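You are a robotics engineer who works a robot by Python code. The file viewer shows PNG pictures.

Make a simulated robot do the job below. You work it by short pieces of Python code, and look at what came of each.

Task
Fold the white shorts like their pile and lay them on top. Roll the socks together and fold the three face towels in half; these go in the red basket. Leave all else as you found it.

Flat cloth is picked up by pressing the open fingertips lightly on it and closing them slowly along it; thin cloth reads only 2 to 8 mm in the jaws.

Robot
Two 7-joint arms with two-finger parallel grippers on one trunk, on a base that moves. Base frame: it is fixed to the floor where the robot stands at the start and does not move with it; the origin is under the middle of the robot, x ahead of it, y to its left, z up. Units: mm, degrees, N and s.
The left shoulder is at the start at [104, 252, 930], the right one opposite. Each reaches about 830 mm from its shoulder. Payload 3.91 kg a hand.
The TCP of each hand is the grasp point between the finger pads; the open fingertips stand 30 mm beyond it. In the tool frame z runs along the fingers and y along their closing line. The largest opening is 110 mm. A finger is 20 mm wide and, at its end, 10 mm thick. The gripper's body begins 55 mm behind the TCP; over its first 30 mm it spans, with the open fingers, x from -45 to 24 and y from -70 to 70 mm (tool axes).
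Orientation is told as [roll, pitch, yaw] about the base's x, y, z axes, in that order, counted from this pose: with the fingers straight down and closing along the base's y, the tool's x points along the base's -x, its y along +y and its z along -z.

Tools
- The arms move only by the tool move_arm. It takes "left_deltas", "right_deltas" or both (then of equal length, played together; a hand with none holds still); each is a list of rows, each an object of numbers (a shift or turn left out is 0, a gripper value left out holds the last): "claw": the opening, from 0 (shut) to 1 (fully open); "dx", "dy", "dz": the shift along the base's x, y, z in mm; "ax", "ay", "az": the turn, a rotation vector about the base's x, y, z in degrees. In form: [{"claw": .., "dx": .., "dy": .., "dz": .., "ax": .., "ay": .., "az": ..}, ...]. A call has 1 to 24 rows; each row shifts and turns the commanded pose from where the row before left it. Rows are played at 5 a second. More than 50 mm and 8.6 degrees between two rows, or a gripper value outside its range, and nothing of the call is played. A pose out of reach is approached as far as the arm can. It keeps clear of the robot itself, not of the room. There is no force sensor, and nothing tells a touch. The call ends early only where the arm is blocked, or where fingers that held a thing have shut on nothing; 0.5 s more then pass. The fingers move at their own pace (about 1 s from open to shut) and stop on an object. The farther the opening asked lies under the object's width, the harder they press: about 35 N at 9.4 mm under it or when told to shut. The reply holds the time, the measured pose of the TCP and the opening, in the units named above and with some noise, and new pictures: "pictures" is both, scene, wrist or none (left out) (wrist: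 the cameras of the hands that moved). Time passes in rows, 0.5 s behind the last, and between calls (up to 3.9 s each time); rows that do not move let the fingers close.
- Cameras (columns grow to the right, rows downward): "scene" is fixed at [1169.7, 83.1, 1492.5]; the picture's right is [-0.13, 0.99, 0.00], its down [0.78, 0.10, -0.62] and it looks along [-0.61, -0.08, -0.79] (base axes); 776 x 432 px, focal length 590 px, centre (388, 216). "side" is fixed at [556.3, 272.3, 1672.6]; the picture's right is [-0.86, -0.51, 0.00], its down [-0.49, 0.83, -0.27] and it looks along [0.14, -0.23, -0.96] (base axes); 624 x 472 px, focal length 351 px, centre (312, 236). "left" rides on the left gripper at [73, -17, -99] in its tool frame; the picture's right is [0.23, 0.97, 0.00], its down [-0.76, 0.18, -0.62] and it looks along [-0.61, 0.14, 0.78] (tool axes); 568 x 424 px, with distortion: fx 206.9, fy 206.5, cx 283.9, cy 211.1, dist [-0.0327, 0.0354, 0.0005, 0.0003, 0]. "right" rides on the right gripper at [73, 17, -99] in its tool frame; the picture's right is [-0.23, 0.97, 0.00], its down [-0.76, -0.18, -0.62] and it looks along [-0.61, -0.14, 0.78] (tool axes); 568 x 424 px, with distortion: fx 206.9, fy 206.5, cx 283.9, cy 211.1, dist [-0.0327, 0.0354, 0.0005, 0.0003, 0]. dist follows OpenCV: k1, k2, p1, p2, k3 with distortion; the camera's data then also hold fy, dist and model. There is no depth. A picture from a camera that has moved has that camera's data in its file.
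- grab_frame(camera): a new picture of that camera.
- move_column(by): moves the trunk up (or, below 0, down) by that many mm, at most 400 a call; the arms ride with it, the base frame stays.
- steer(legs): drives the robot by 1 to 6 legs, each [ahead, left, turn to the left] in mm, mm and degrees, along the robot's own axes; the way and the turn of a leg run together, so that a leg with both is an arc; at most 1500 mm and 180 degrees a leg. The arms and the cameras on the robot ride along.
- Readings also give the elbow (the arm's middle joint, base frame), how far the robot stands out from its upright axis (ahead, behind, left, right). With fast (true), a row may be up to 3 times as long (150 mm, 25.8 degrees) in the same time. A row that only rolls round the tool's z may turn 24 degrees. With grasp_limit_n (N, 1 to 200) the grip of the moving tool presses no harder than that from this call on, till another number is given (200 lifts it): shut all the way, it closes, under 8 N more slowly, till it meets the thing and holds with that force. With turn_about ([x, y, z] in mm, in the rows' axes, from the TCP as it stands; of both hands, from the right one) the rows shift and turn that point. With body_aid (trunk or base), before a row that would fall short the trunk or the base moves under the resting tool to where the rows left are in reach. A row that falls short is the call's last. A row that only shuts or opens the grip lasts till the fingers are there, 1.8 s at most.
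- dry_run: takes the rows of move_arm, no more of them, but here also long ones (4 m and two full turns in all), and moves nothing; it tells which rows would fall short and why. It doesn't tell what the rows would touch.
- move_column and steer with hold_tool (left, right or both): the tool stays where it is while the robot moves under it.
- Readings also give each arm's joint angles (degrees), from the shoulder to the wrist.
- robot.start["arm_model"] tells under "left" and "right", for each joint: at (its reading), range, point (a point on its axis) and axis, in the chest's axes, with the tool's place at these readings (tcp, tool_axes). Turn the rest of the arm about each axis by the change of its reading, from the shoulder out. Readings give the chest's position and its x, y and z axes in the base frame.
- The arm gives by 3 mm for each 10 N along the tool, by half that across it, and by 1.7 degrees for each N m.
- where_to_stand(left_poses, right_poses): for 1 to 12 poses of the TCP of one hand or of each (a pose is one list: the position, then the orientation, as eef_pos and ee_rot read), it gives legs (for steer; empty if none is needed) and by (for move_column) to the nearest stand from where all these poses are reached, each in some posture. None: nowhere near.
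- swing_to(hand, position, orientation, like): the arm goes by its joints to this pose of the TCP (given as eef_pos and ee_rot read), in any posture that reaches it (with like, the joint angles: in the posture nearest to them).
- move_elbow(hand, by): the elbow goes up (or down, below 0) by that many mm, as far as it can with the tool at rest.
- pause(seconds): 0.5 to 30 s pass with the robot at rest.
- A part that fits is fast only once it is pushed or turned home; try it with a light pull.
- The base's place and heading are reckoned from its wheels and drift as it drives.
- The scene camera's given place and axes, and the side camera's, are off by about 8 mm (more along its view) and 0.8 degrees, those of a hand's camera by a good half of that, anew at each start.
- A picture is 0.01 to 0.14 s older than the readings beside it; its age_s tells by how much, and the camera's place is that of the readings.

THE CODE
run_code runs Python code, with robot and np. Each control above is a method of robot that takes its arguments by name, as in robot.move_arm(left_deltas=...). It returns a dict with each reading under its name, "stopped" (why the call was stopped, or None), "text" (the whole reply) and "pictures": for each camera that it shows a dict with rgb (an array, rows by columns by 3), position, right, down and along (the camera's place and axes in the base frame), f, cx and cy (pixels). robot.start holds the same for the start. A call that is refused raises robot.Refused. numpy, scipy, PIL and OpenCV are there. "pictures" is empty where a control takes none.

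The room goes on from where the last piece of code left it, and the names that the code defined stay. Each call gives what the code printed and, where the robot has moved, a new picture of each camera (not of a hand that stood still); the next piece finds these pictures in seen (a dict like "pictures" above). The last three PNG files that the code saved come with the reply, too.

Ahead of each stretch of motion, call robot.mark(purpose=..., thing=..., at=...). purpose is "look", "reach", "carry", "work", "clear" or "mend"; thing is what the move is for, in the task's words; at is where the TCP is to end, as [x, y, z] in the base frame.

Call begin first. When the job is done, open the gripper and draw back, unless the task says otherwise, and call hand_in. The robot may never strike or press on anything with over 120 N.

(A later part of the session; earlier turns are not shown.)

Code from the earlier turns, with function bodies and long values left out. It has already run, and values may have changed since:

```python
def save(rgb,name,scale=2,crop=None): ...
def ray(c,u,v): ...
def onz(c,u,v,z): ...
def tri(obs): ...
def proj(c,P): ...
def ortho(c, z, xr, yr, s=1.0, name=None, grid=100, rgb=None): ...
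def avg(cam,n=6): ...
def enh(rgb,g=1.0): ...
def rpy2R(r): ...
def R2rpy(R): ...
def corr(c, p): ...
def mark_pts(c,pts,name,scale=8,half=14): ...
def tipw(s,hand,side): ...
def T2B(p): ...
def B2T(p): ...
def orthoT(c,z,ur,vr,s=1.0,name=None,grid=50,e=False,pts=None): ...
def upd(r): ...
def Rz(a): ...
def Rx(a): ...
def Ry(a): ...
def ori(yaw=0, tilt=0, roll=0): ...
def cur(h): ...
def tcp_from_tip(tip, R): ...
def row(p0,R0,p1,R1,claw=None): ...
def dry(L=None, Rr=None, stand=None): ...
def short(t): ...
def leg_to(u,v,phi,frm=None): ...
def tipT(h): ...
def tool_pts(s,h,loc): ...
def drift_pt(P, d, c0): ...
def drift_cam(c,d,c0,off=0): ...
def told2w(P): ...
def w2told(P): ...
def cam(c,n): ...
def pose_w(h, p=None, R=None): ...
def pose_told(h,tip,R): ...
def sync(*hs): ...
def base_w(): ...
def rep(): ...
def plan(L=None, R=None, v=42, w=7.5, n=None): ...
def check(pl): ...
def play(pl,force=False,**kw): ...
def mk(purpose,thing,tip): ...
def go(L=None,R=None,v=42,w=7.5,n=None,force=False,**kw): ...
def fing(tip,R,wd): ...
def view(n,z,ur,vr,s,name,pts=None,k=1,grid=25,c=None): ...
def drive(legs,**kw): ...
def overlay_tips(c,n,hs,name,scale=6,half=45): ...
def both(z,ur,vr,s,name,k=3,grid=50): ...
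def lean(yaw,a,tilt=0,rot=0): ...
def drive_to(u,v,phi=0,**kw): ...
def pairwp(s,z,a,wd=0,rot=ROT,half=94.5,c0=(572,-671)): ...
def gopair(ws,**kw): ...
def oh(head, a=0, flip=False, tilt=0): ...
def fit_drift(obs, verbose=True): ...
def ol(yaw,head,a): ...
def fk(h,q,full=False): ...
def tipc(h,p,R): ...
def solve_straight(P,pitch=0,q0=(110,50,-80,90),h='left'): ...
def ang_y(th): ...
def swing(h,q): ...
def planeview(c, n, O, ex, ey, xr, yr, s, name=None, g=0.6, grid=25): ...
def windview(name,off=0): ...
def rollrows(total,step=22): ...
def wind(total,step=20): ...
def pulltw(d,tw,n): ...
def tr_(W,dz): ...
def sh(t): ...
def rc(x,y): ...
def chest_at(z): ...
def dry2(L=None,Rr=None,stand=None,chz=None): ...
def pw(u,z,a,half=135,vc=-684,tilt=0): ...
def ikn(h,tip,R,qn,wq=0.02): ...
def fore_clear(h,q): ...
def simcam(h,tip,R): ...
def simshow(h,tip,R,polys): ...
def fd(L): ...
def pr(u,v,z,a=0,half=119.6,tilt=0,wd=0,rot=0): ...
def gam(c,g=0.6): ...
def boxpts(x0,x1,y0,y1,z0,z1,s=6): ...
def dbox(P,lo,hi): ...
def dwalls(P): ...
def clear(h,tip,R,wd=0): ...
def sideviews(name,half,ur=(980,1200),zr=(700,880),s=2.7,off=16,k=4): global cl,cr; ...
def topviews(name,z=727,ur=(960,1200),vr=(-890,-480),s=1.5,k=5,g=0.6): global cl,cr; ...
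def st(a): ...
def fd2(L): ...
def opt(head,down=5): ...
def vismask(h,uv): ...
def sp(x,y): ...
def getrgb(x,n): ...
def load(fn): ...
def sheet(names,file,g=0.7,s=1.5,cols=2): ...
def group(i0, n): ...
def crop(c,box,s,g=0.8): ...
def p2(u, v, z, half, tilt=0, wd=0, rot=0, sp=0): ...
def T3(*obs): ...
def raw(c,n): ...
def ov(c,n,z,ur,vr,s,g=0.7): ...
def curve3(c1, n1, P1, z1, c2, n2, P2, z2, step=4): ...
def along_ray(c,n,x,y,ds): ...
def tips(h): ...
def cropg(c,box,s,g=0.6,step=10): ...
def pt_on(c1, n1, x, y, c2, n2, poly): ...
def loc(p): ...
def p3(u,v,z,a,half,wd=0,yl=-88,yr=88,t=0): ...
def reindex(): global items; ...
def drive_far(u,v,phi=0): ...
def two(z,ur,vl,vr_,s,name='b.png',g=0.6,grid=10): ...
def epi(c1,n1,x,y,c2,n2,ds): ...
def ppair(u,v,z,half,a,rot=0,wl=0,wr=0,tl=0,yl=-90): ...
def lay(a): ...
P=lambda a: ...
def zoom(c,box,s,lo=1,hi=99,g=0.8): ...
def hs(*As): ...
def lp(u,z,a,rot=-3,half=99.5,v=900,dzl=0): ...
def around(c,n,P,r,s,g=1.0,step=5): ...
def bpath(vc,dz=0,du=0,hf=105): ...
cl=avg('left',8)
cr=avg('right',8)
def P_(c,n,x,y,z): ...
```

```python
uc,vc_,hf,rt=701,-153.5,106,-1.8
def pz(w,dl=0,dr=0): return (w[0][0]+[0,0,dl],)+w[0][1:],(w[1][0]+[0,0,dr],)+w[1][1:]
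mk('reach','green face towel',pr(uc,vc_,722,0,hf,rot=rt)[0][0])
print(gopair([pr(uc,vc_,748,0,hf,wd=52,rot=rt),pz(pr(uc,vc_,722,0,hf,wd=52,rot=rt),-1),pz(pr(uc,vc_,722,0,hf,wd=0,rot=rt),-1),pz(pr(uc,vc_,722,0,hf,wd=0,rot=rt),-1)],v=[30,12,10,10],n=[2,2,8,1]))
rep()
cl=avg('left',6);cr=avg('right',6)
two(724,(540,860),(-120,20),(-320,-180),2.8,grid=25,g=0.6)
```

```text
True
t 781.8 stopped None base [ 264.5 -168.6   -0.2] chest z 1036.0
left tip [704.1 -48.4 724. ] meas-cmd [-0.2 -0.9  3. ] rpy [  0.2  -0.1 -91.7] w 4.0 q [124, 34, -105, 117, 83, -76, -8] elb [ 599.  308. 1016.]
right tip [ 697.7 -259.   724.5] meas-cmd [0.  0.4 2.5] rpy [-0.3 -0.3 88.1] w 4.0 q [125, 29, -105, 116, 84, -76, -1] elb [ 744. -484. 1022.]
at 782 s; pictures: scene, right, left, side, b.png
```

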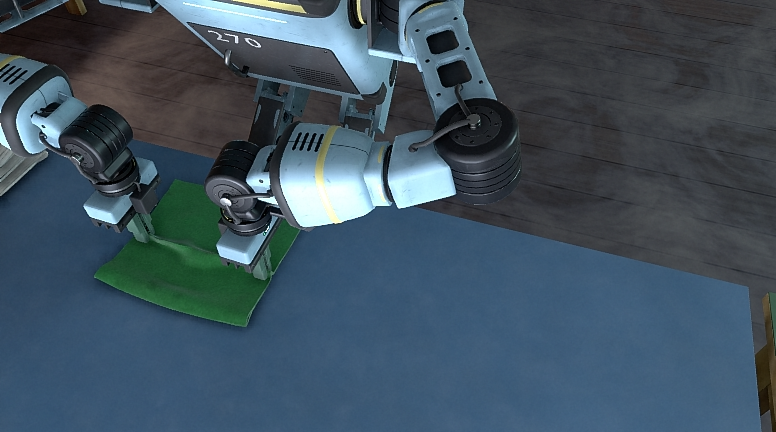

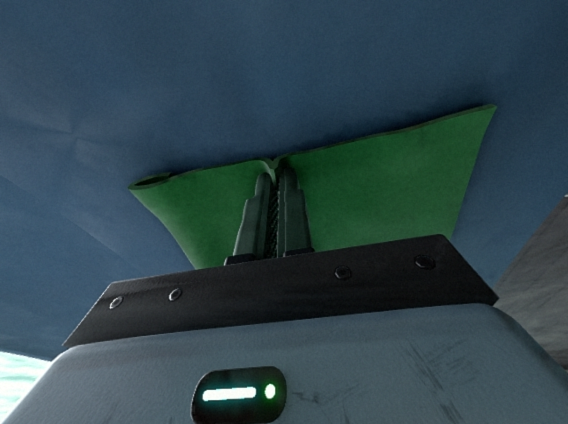

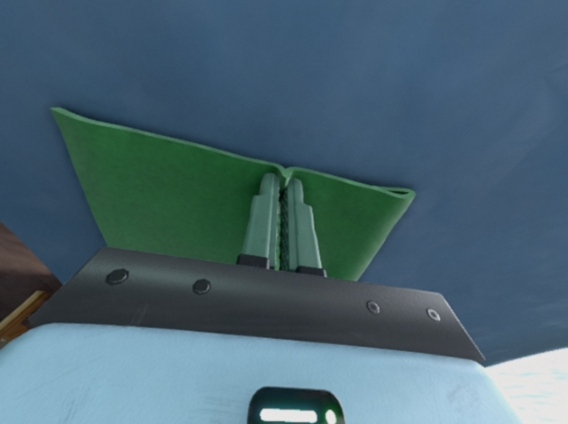

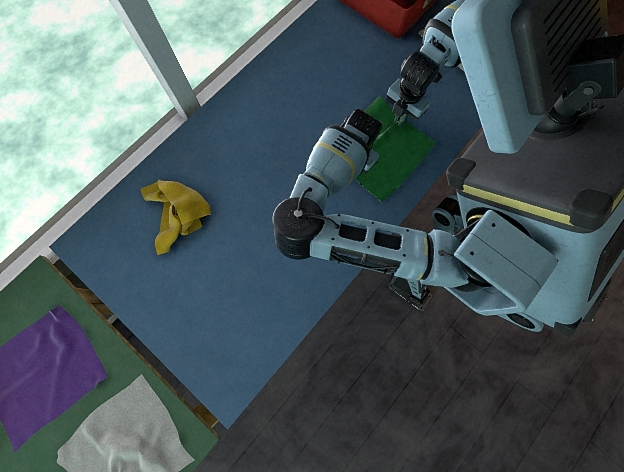

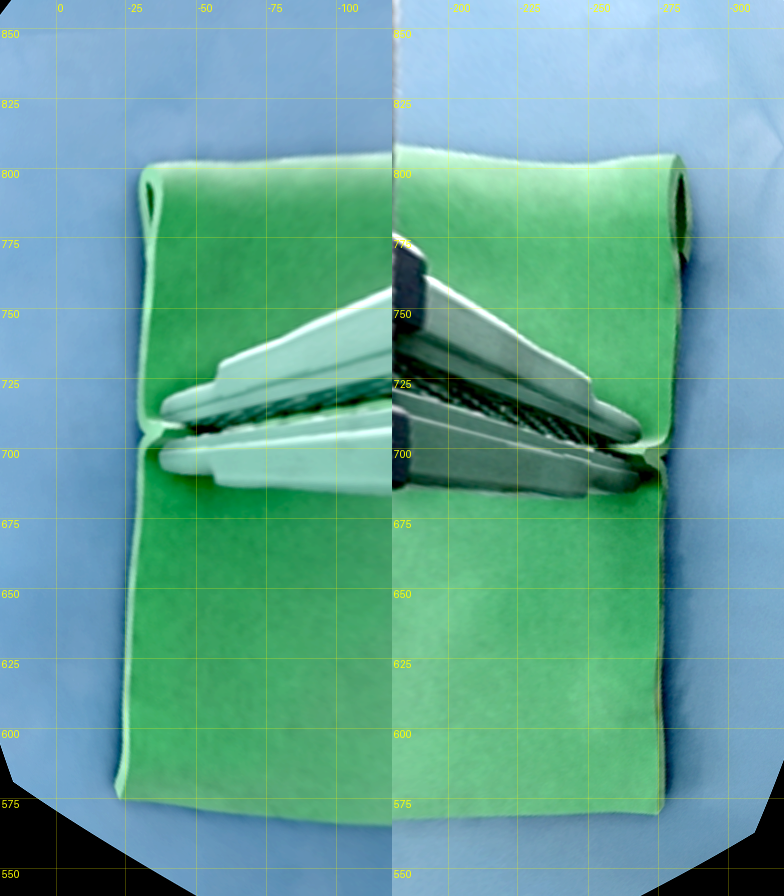

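```python
bw=base_w()
mk('work','green face towel: fold it in half',pr(bw[0]+520,bw[1]-30,1000,18,hf)[0][0])
print(gopair([pr(uc,vc_,770,0,hf,rot=rt),pr(uc,vc_,868,0,hf,rot=rt),pr(bw[0]+520,bw[1]-30,1000,18,hf)],v=[16,28,36]))
rep()
cl=avg('left',3);cr=avg('right',3)
cl=avg('left',3);cr=avg('right',3)
hs(cropg(cl,(200,45,360,275),4,g=0.7),cropg(cr,(200,45,360,275),4,g=0.6)).save('w.png')
```

```text
True
t 784.9 stopped None base [ 264.5 -168.6   -0.2] chest z 1034.9
left tip [ 784.8  -92.8 1000.8] meas-cmd [ 0.3 -0.2  0.8] rpy [ 17.8   0.1 -89.8] w 4.0 q [150, 26, -88, 103, 98, -93, -13] elb [ 598.  261. 1158.]
right tip [ 784.4 -305.2 1000.2] meas-cmd [-0.1 -0.6  0.2] rpy [-17.9   0.1  89.9] w 4.0 q [150, 35, -89, 107, 98, -94, -18] elb [ 704. -522. 1151.]
at 793 s; pictures: scene, right, left, side, w.png
```

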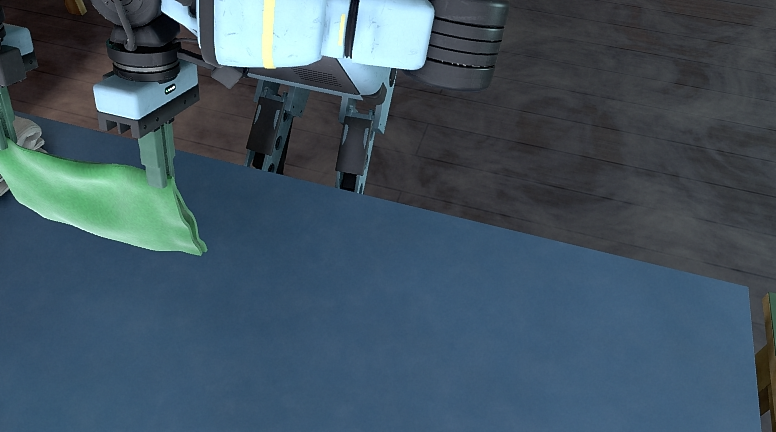

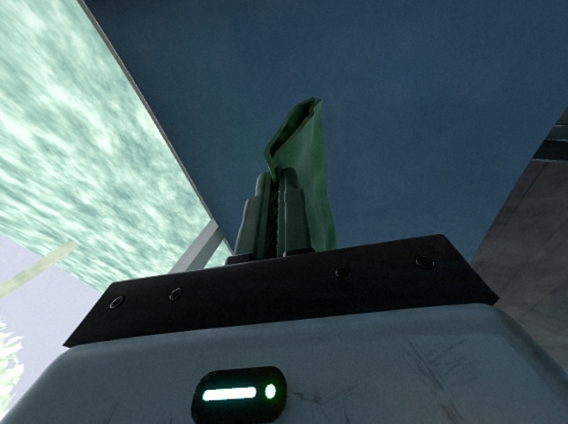

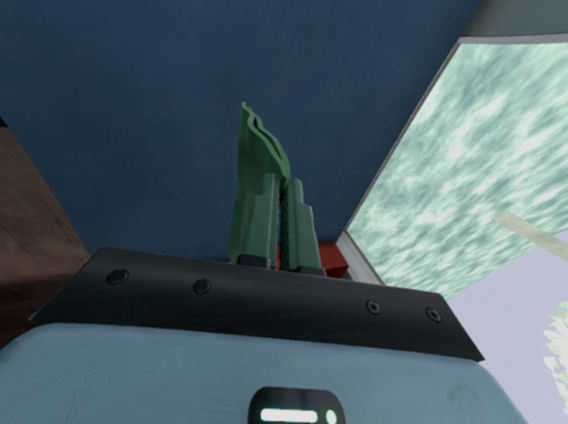

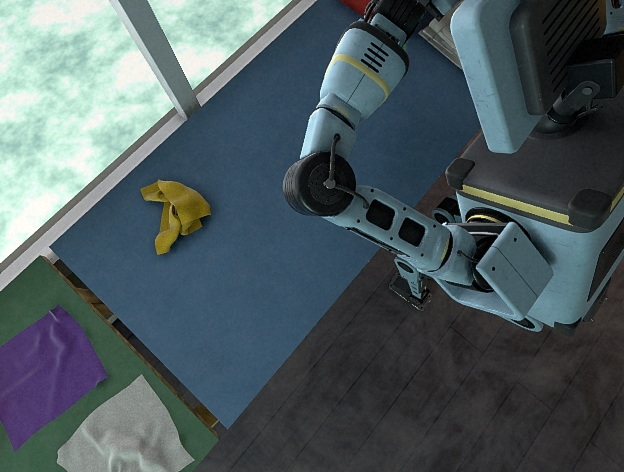

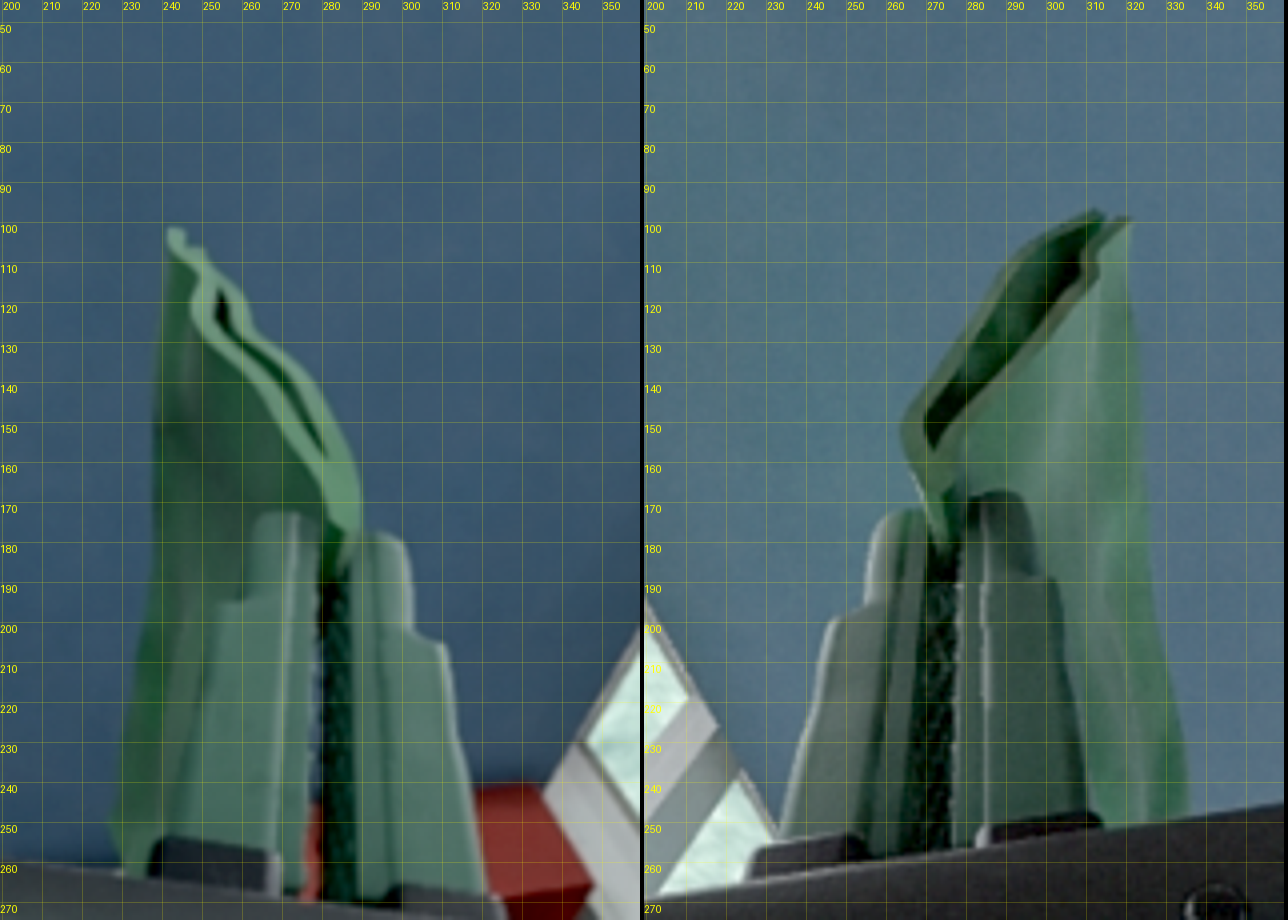

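```python
mk('carry','green face towel',(832,-550,1000))
drive_to(312,-635,0)
rep()
cl=avg('left',5);cr=avg('right',5)
two(823,(780,1230),(-900,-440),(-920,-460),1.5,grid=50,g=0.6)
```

```text
t 797.8 stopped None base [ 319.8 -643.     0.3] chest z 1035.2
left tip [ 833.4 -564.  1000.4] meas-cmd [0. 0. 0.] rpy [ 17.8   0.  -89.5] w 4.0 q [150, 26, -88, 103, 98, -93, -12] elb [ 723. -196. 1157.]
right tip [ 834.  -775.9  999.8] meas-cmd [0. 0. 0.] rpy [-18.    0.1  90.2] w 4.0 q [150, 35, -89, 107, 98, -94, -18] elb [ 833. -979. 1152.]
at 805 s; pictures: scene, right, left, side, b.png
```

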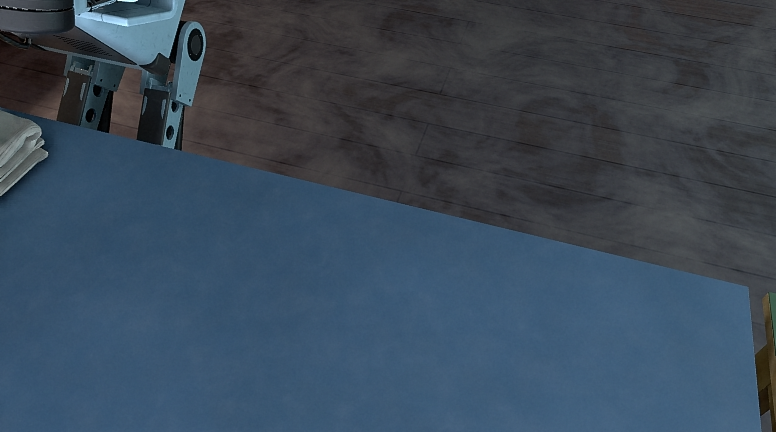

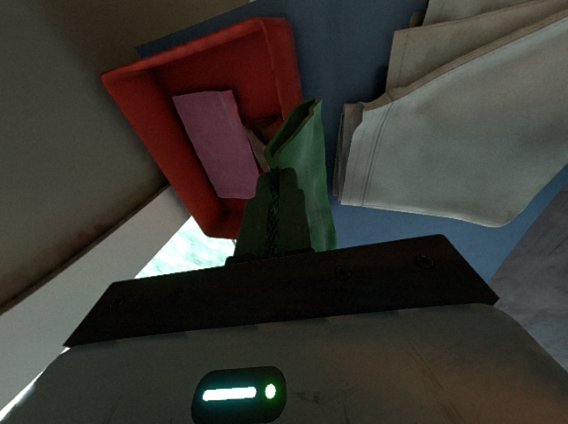

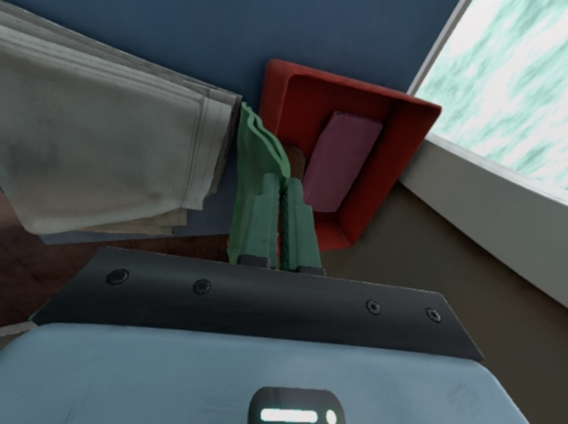

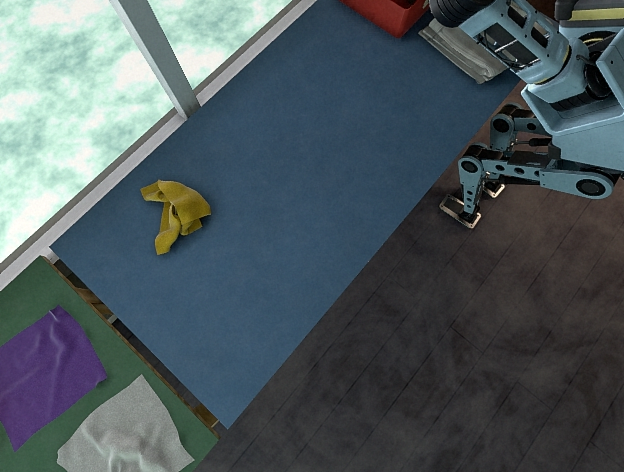

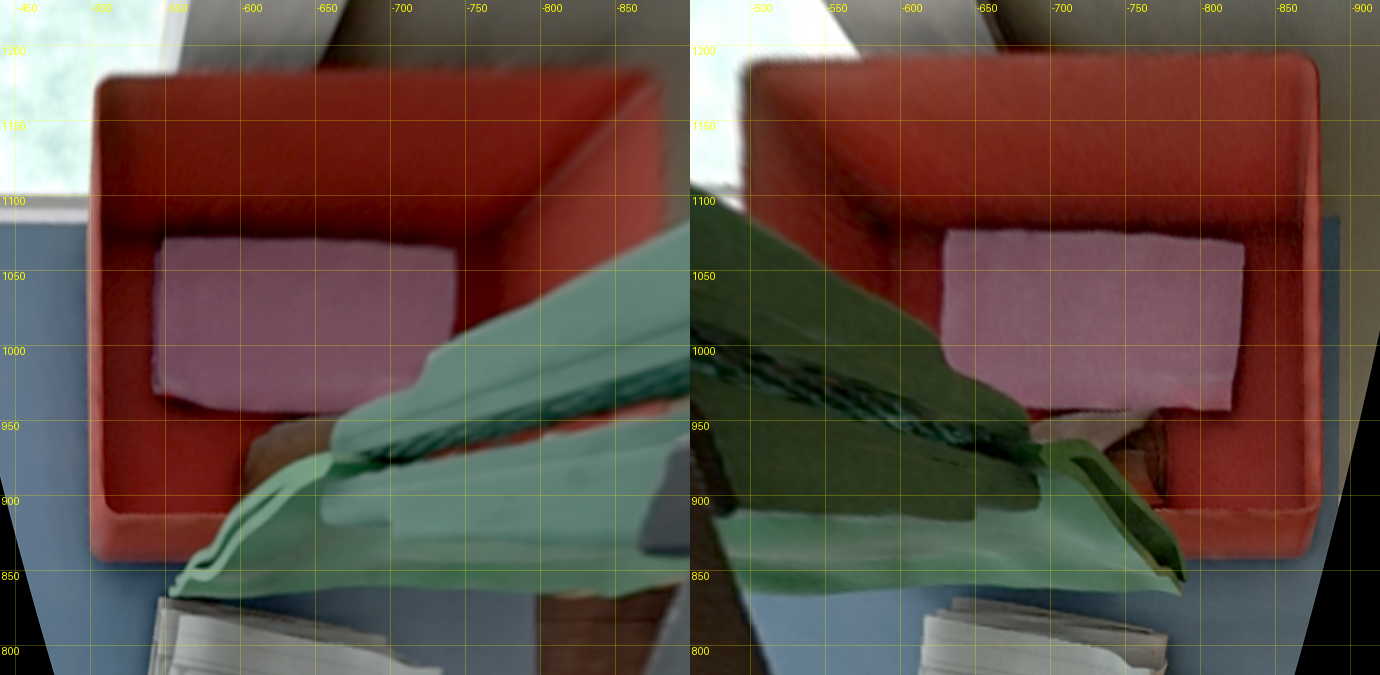

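```python
fd([(cl,'left',(1180,-503,823),(1172,-496)),(cr,'right',(1194,-879,823),(1186,-872)),(cr,'right',(1190,-495,823),(1183,-488)),(cl,'left',(888,-510,823),(881,-503)),(cr,'right',(890,-872,823),(882,-865))])
vb=-682
mk('carry','green face towel',pr(1030,vb,757,27,hf,-9)[0][0])
print(gopair([pr(1070,vb,992,42,hf,-5),pr(1120,vb,945,50,hf,-5),pr(1148,vb,882,52,hf,-5)],v=[42,28,22]))
rep()
cl=avg('left',5);cr=avg('right',5)
hs(cropg(cl,(130,40,370,275),3.5,g=0.45,step=20),cropg(cr,(190,40,430,275),3.5,g=0.45,step=20)).save('w.png')
```

```text
drift [-117.58    8.68   -9.47] was [-111.5   -0.4    0. ] -9.41 res [ 0.6 -0.1  0.2 -0.1 -0.4 -0.1 -0.4  0.2  0.2  0.2]
True
t 809.5 stopped None base [ 312.2 -635.5    0.3] chest z 1037.0
left tip [1147.9 -576.1  881.5] meas-cmd [-0.1 -0.1 -0.5] rpy [ 52.    3.2 -86.1] w 4.0 q [128, -1, -104, 40, 57, -53, -30] elb [ 797. -342. 1039.]
right tip [1148.1 -788.5  882.3] meas-cmd [ 0.1 -0.5  0.3] rpy [-52.1   3.1  86.3] w 4.0 q [129, 15, -100, 55, 54, -53, -30] elb [ 882. -859. 1045.]
at 810 s; pictures: scene, right, left, side, w.png
```

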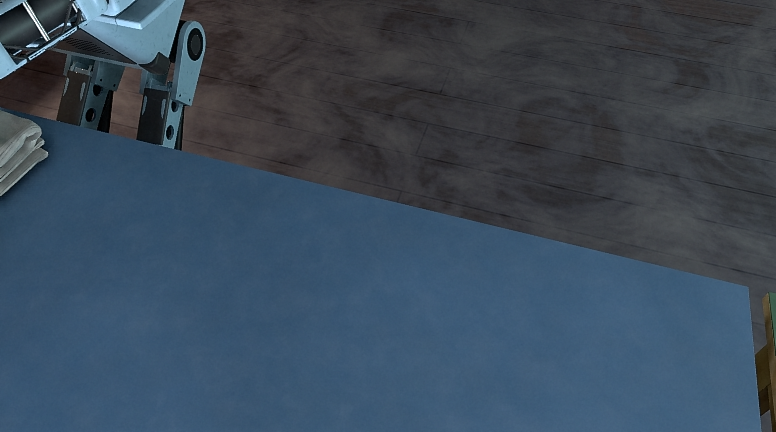

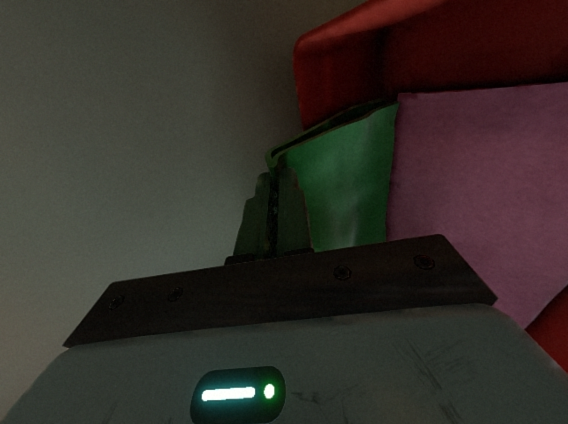

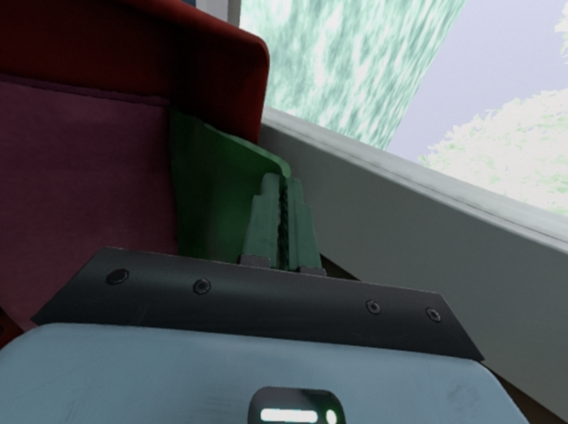

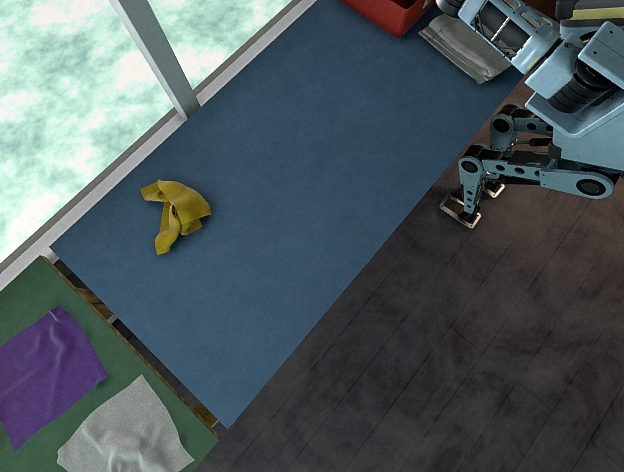

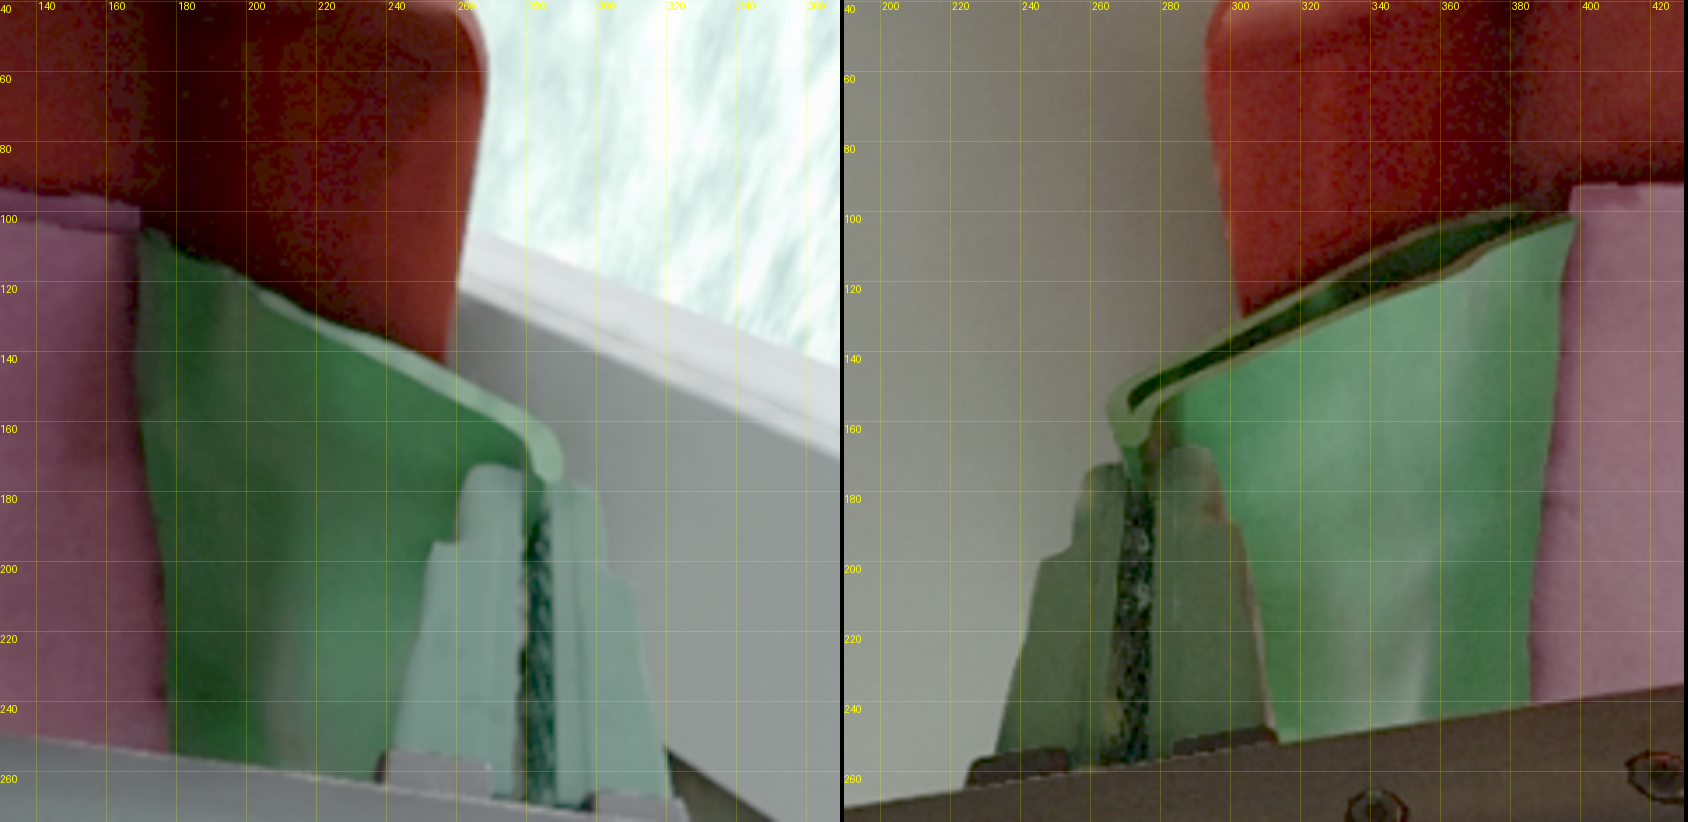

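```python
dz=11
ws=[pr(1151,vb,856+dz,52,hf,-5),pr(1129,vb,843+dz,48,hf,-5),pr(1095,vb,820+dz,44,hf,-5),pr(1064,vb,791+dz,39,hf,-6),pr(1040,vb,764+dz,33,hf,-8),pr(1026,vb,745+dz,27,hf,-9)]
for w in ws[-2:]: print(w[0][0].round(),clear('left',*w[0]),clear('right',*w[1]))
print(gopair(ws,v=13))
rep()
cl=avg('left',5);cr=avg('right',5)
two(741,(960,1200),(-680,-480),(-880,-680),3,grid=25,g=0.45)
```

```text
[1040. -576.  775.] {'body': 35, 'cam': 43, 'fing': 66, 'cyl': 66, 'wrist': 86, 'roll': 30, 'low': 768, 'umax': 1051} {'body': 35, 'cam': 43, 'fing': 66, 'cyl': 66, 'wrist': 86, 'roll': 30, 'low': 768, 'umax': 1051}
[1026. -576.  756.] {'body': 26, 'cam': 35, 'fing': 66, 'cyl': 59, 'wrist': 80, 'roll': 21, 'low': 751, 'umax': 1037} {'body': 26, 'cam': 35, 'fing': 66, 'cyl': 59, 'wrist': 80, 'roll': 21, 'low': 751, 'umax': 1037}
True
t 813.6 stopped None base [ 312.3 -635.4    0.3] chest z 1034.2
left tip [1026.6 -576.8  756.1] meas-cmd [ 0.6 -0.8  0.1] rpy [ 27.2   7.9 -85.7] w 4.0 q [125, 4, -106, 58, 70, -70, -26] elb [ 794. -310. 1015.]
right tip [1026.3 -788.1  756.4] meas-cmd [ 0.3 -0.1  0.4] rpy [-27.1   8.2  86. ] w 4.0 q [125, 19, -104, 71, 67, -70, -29] elb [ 882. -885. 1020.]
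at 814 s; pictures: scene, right, left, side, b.png
```

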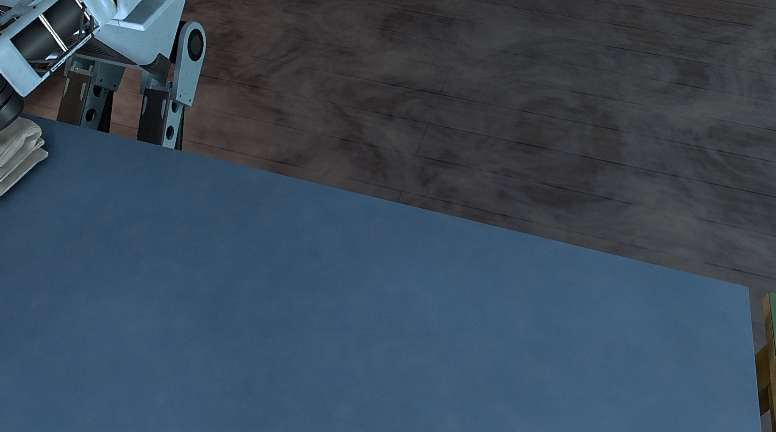

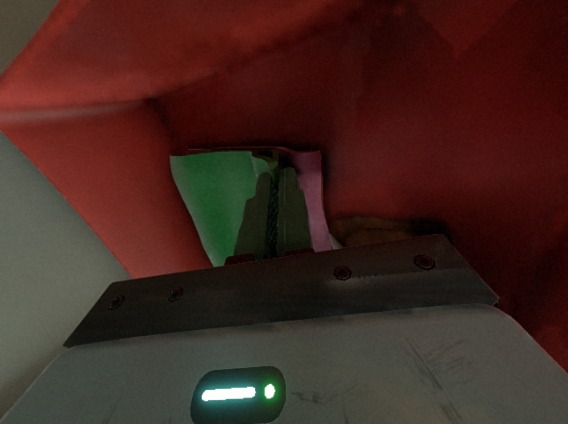

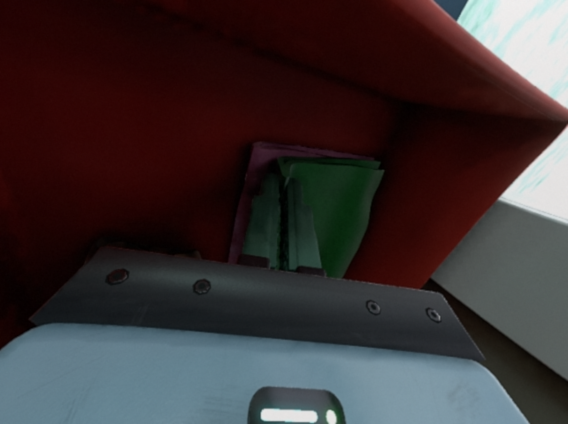

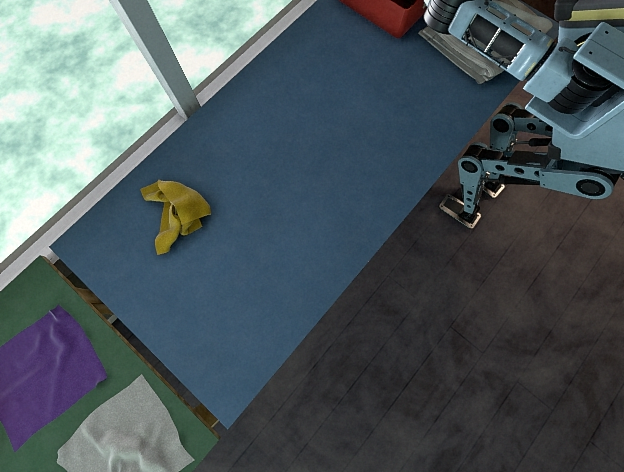

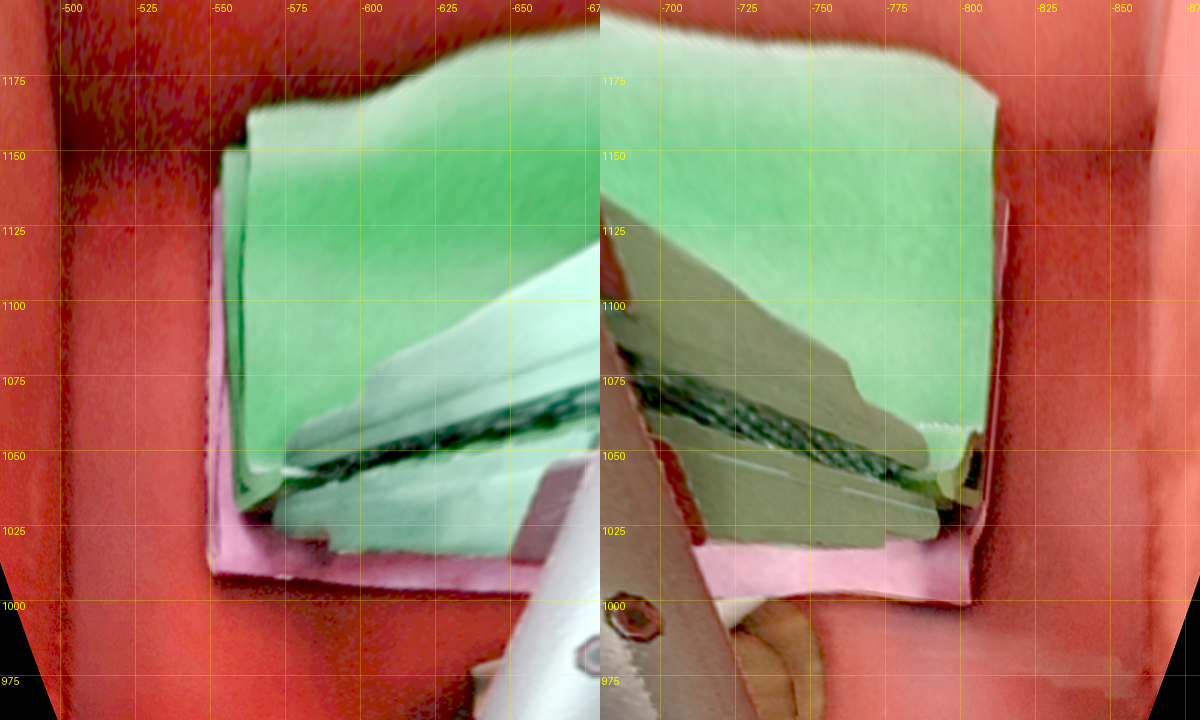

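```python
rel=[pr(1019,vb,755,26,hf,-9),pr(1017,vb,757,26,hf,-9,26),pr(992,vb,754,16,hf,-8,30),pr(990,vb,802,14,hf,-6,40),pr(965,vb,890,10,hf,0,44)]
for w in rel[:3]: print(w[0][0].round(),clear('left',*w[0]),clear('right',*w[1]))
mk('clear','green face towel',rel[-1][0][0])
print(gopair(rel,v=[10,10,12,26,40],n=[1,2,3,2,3]))
rep()
topviews('b.png',z=742,ur=(880,1200),vr=(-880,-490),s=1.8,g=0.45)
```

```text
[1019. -576.  755.] {'body': 22, 'cam': 36, 'fing': 66, 'cyl': 55, 'wrist': 80, 'roll': 22, 'low': 750, 'umax': 1030} {'body': 22, 'cam': 36, 'fing': 66, 'cyl': 55, 'wrist': 80, 'roll': 22, 'low': 750, 'umax': 1030}
[1017. -576.  757.] {'body': 21, 'cam': 38, 'fing': 66, 'cyl': 55, 'wrist': 81, 'roll': 22, 'low': 746, 'umax': 1040} {'body': 21, 'cam': 38, 'fing': 66, 'cyl': 55, 'wrist': 81, 'roll': 24, 'low': 746, 'umax': 1040}
[ 992. -576.  754.] {'body': 15, 'cam': 45, 'fing': 62, 'cyl': 60, 'wrist': 95, 'roll': 23, 'low': 747, 'umax': 1018} {'body': 15, 'cam': 45, 'fing': 62, 'cyl': 60, 'wrist': 95, 'roll': 27, 'low': 747, 'umax': 1018}
True
t 816.3 stopped None base [ 312.2 -635.5    0.3] chest z 1034.5
left tip [ 964.9 -576.5  890.4] meas-cmd [-0.1 -0.5  0.4] rpy [ 10.1  -0.2 -90.1] w 44.0 q [134, 11, -92, 64, 91, -88, -37] elb [ 781. -272. 1079.]
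right tip [ 965.5 -788.3  890.3] meas-cmd [ 0.5 -0.3  0.3] rpy [-10.    0.1  89.9] w 42.6 q [136, 25, -93, 73, 92, -88, -42] elb [ 873. -916. 1082.]
at 816 s; pictures: scene, right, left, side, b.png, w.png
```

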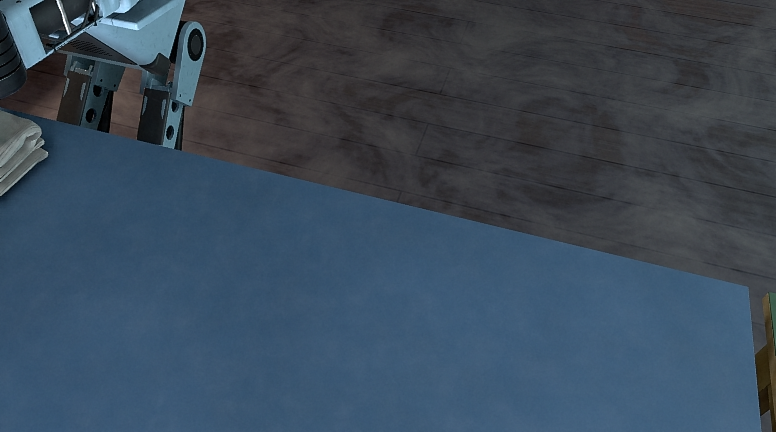

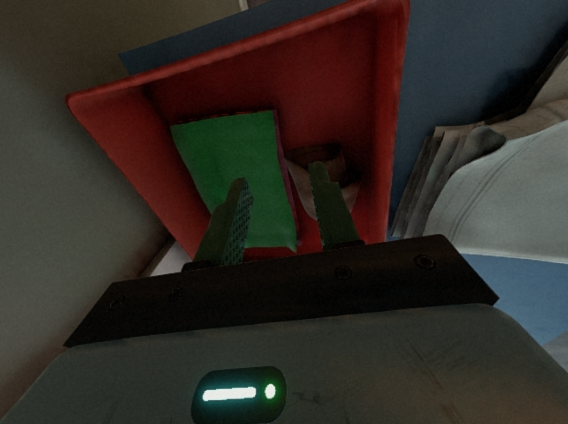

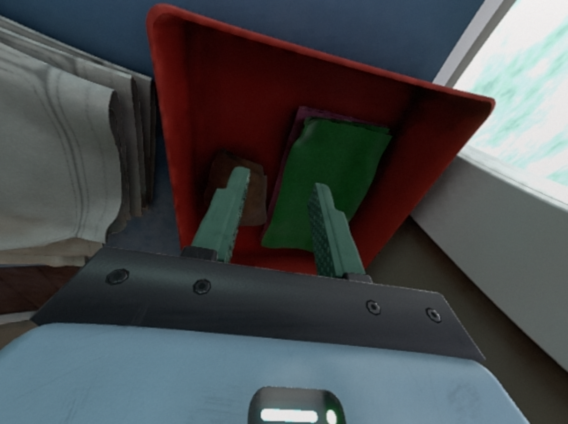

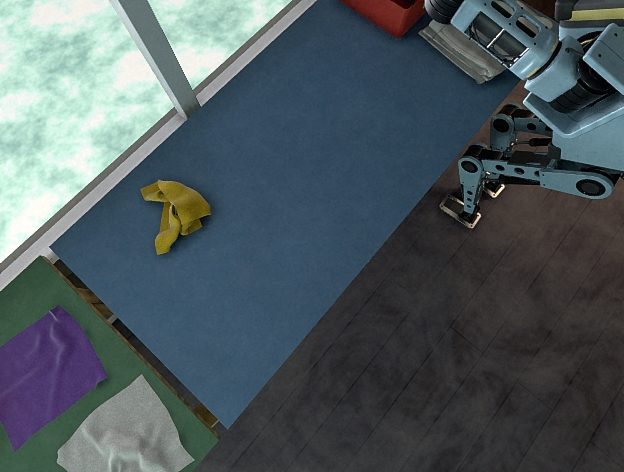

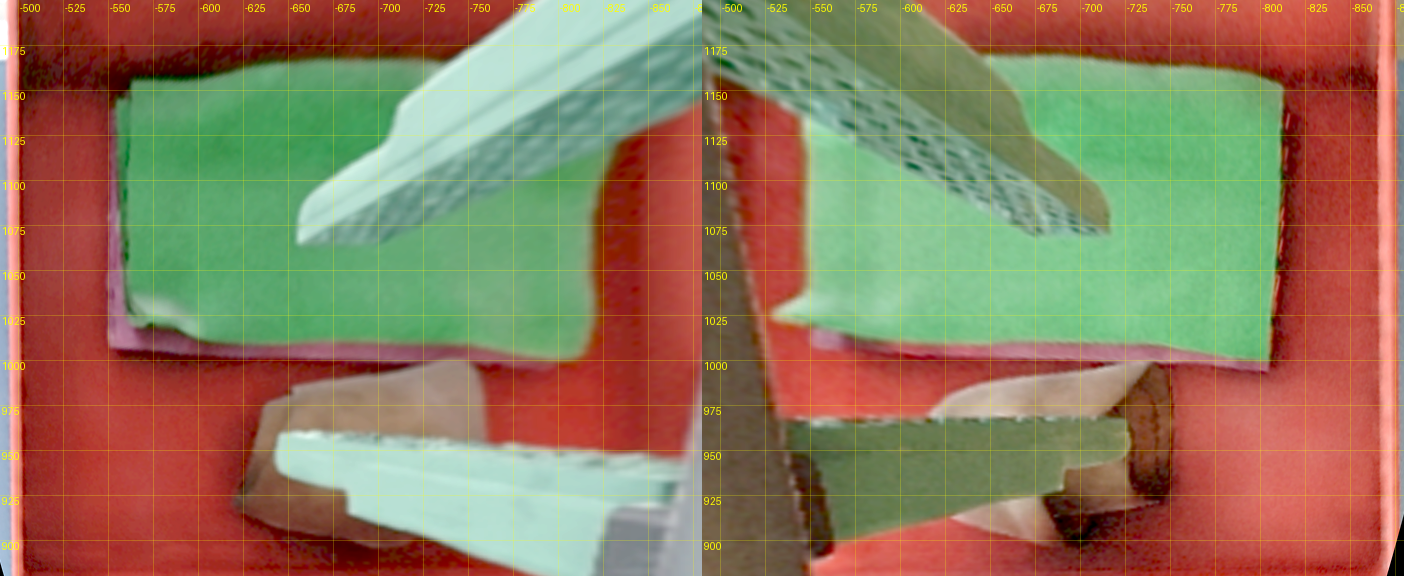

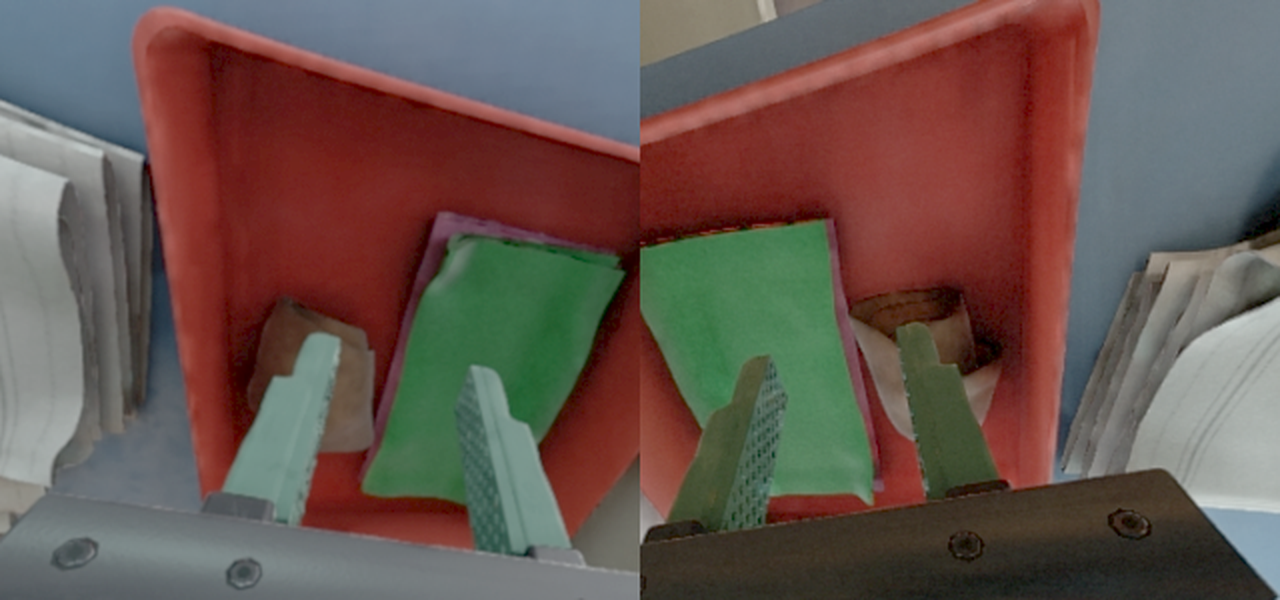

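```python
cs0=avg('side',12)
mk('reach','yellow face towel',(953,290,890))
drive_to(305,392,0)
rep()
cl=avg('left',8);cr=avg('right',8)
two(724,(860,1210),(260,560),(240,540),2.4,grid=25,g=0.7)
view('side',724,(860,1210),(240,560),2.4,'a.png',c=cs0,grid=25);
```

```text
t 825.7 stopped None base [302.5 417.    0.3] chest z 1034.5
left tip [960.8 474.9 890.1] meas-cmd [0. 0. 0.] rpy [ 10.1  -0.2 -90.3] w 44.0 q [134, 11, -92, 64, 91, -88, -37] elb [ 605.  765. 1079.]
right tip [960.  262.7 889.9] meas-cmd [0. 0. 0.] rpy [-9.9  0.2 89.7] w 42.6 q [136, 25, -93, 73, 92, -88, -42] elb [ 695.  120. 1082.]
at 826 s; pictures: scene, right, left, side, b.png, a.png
```

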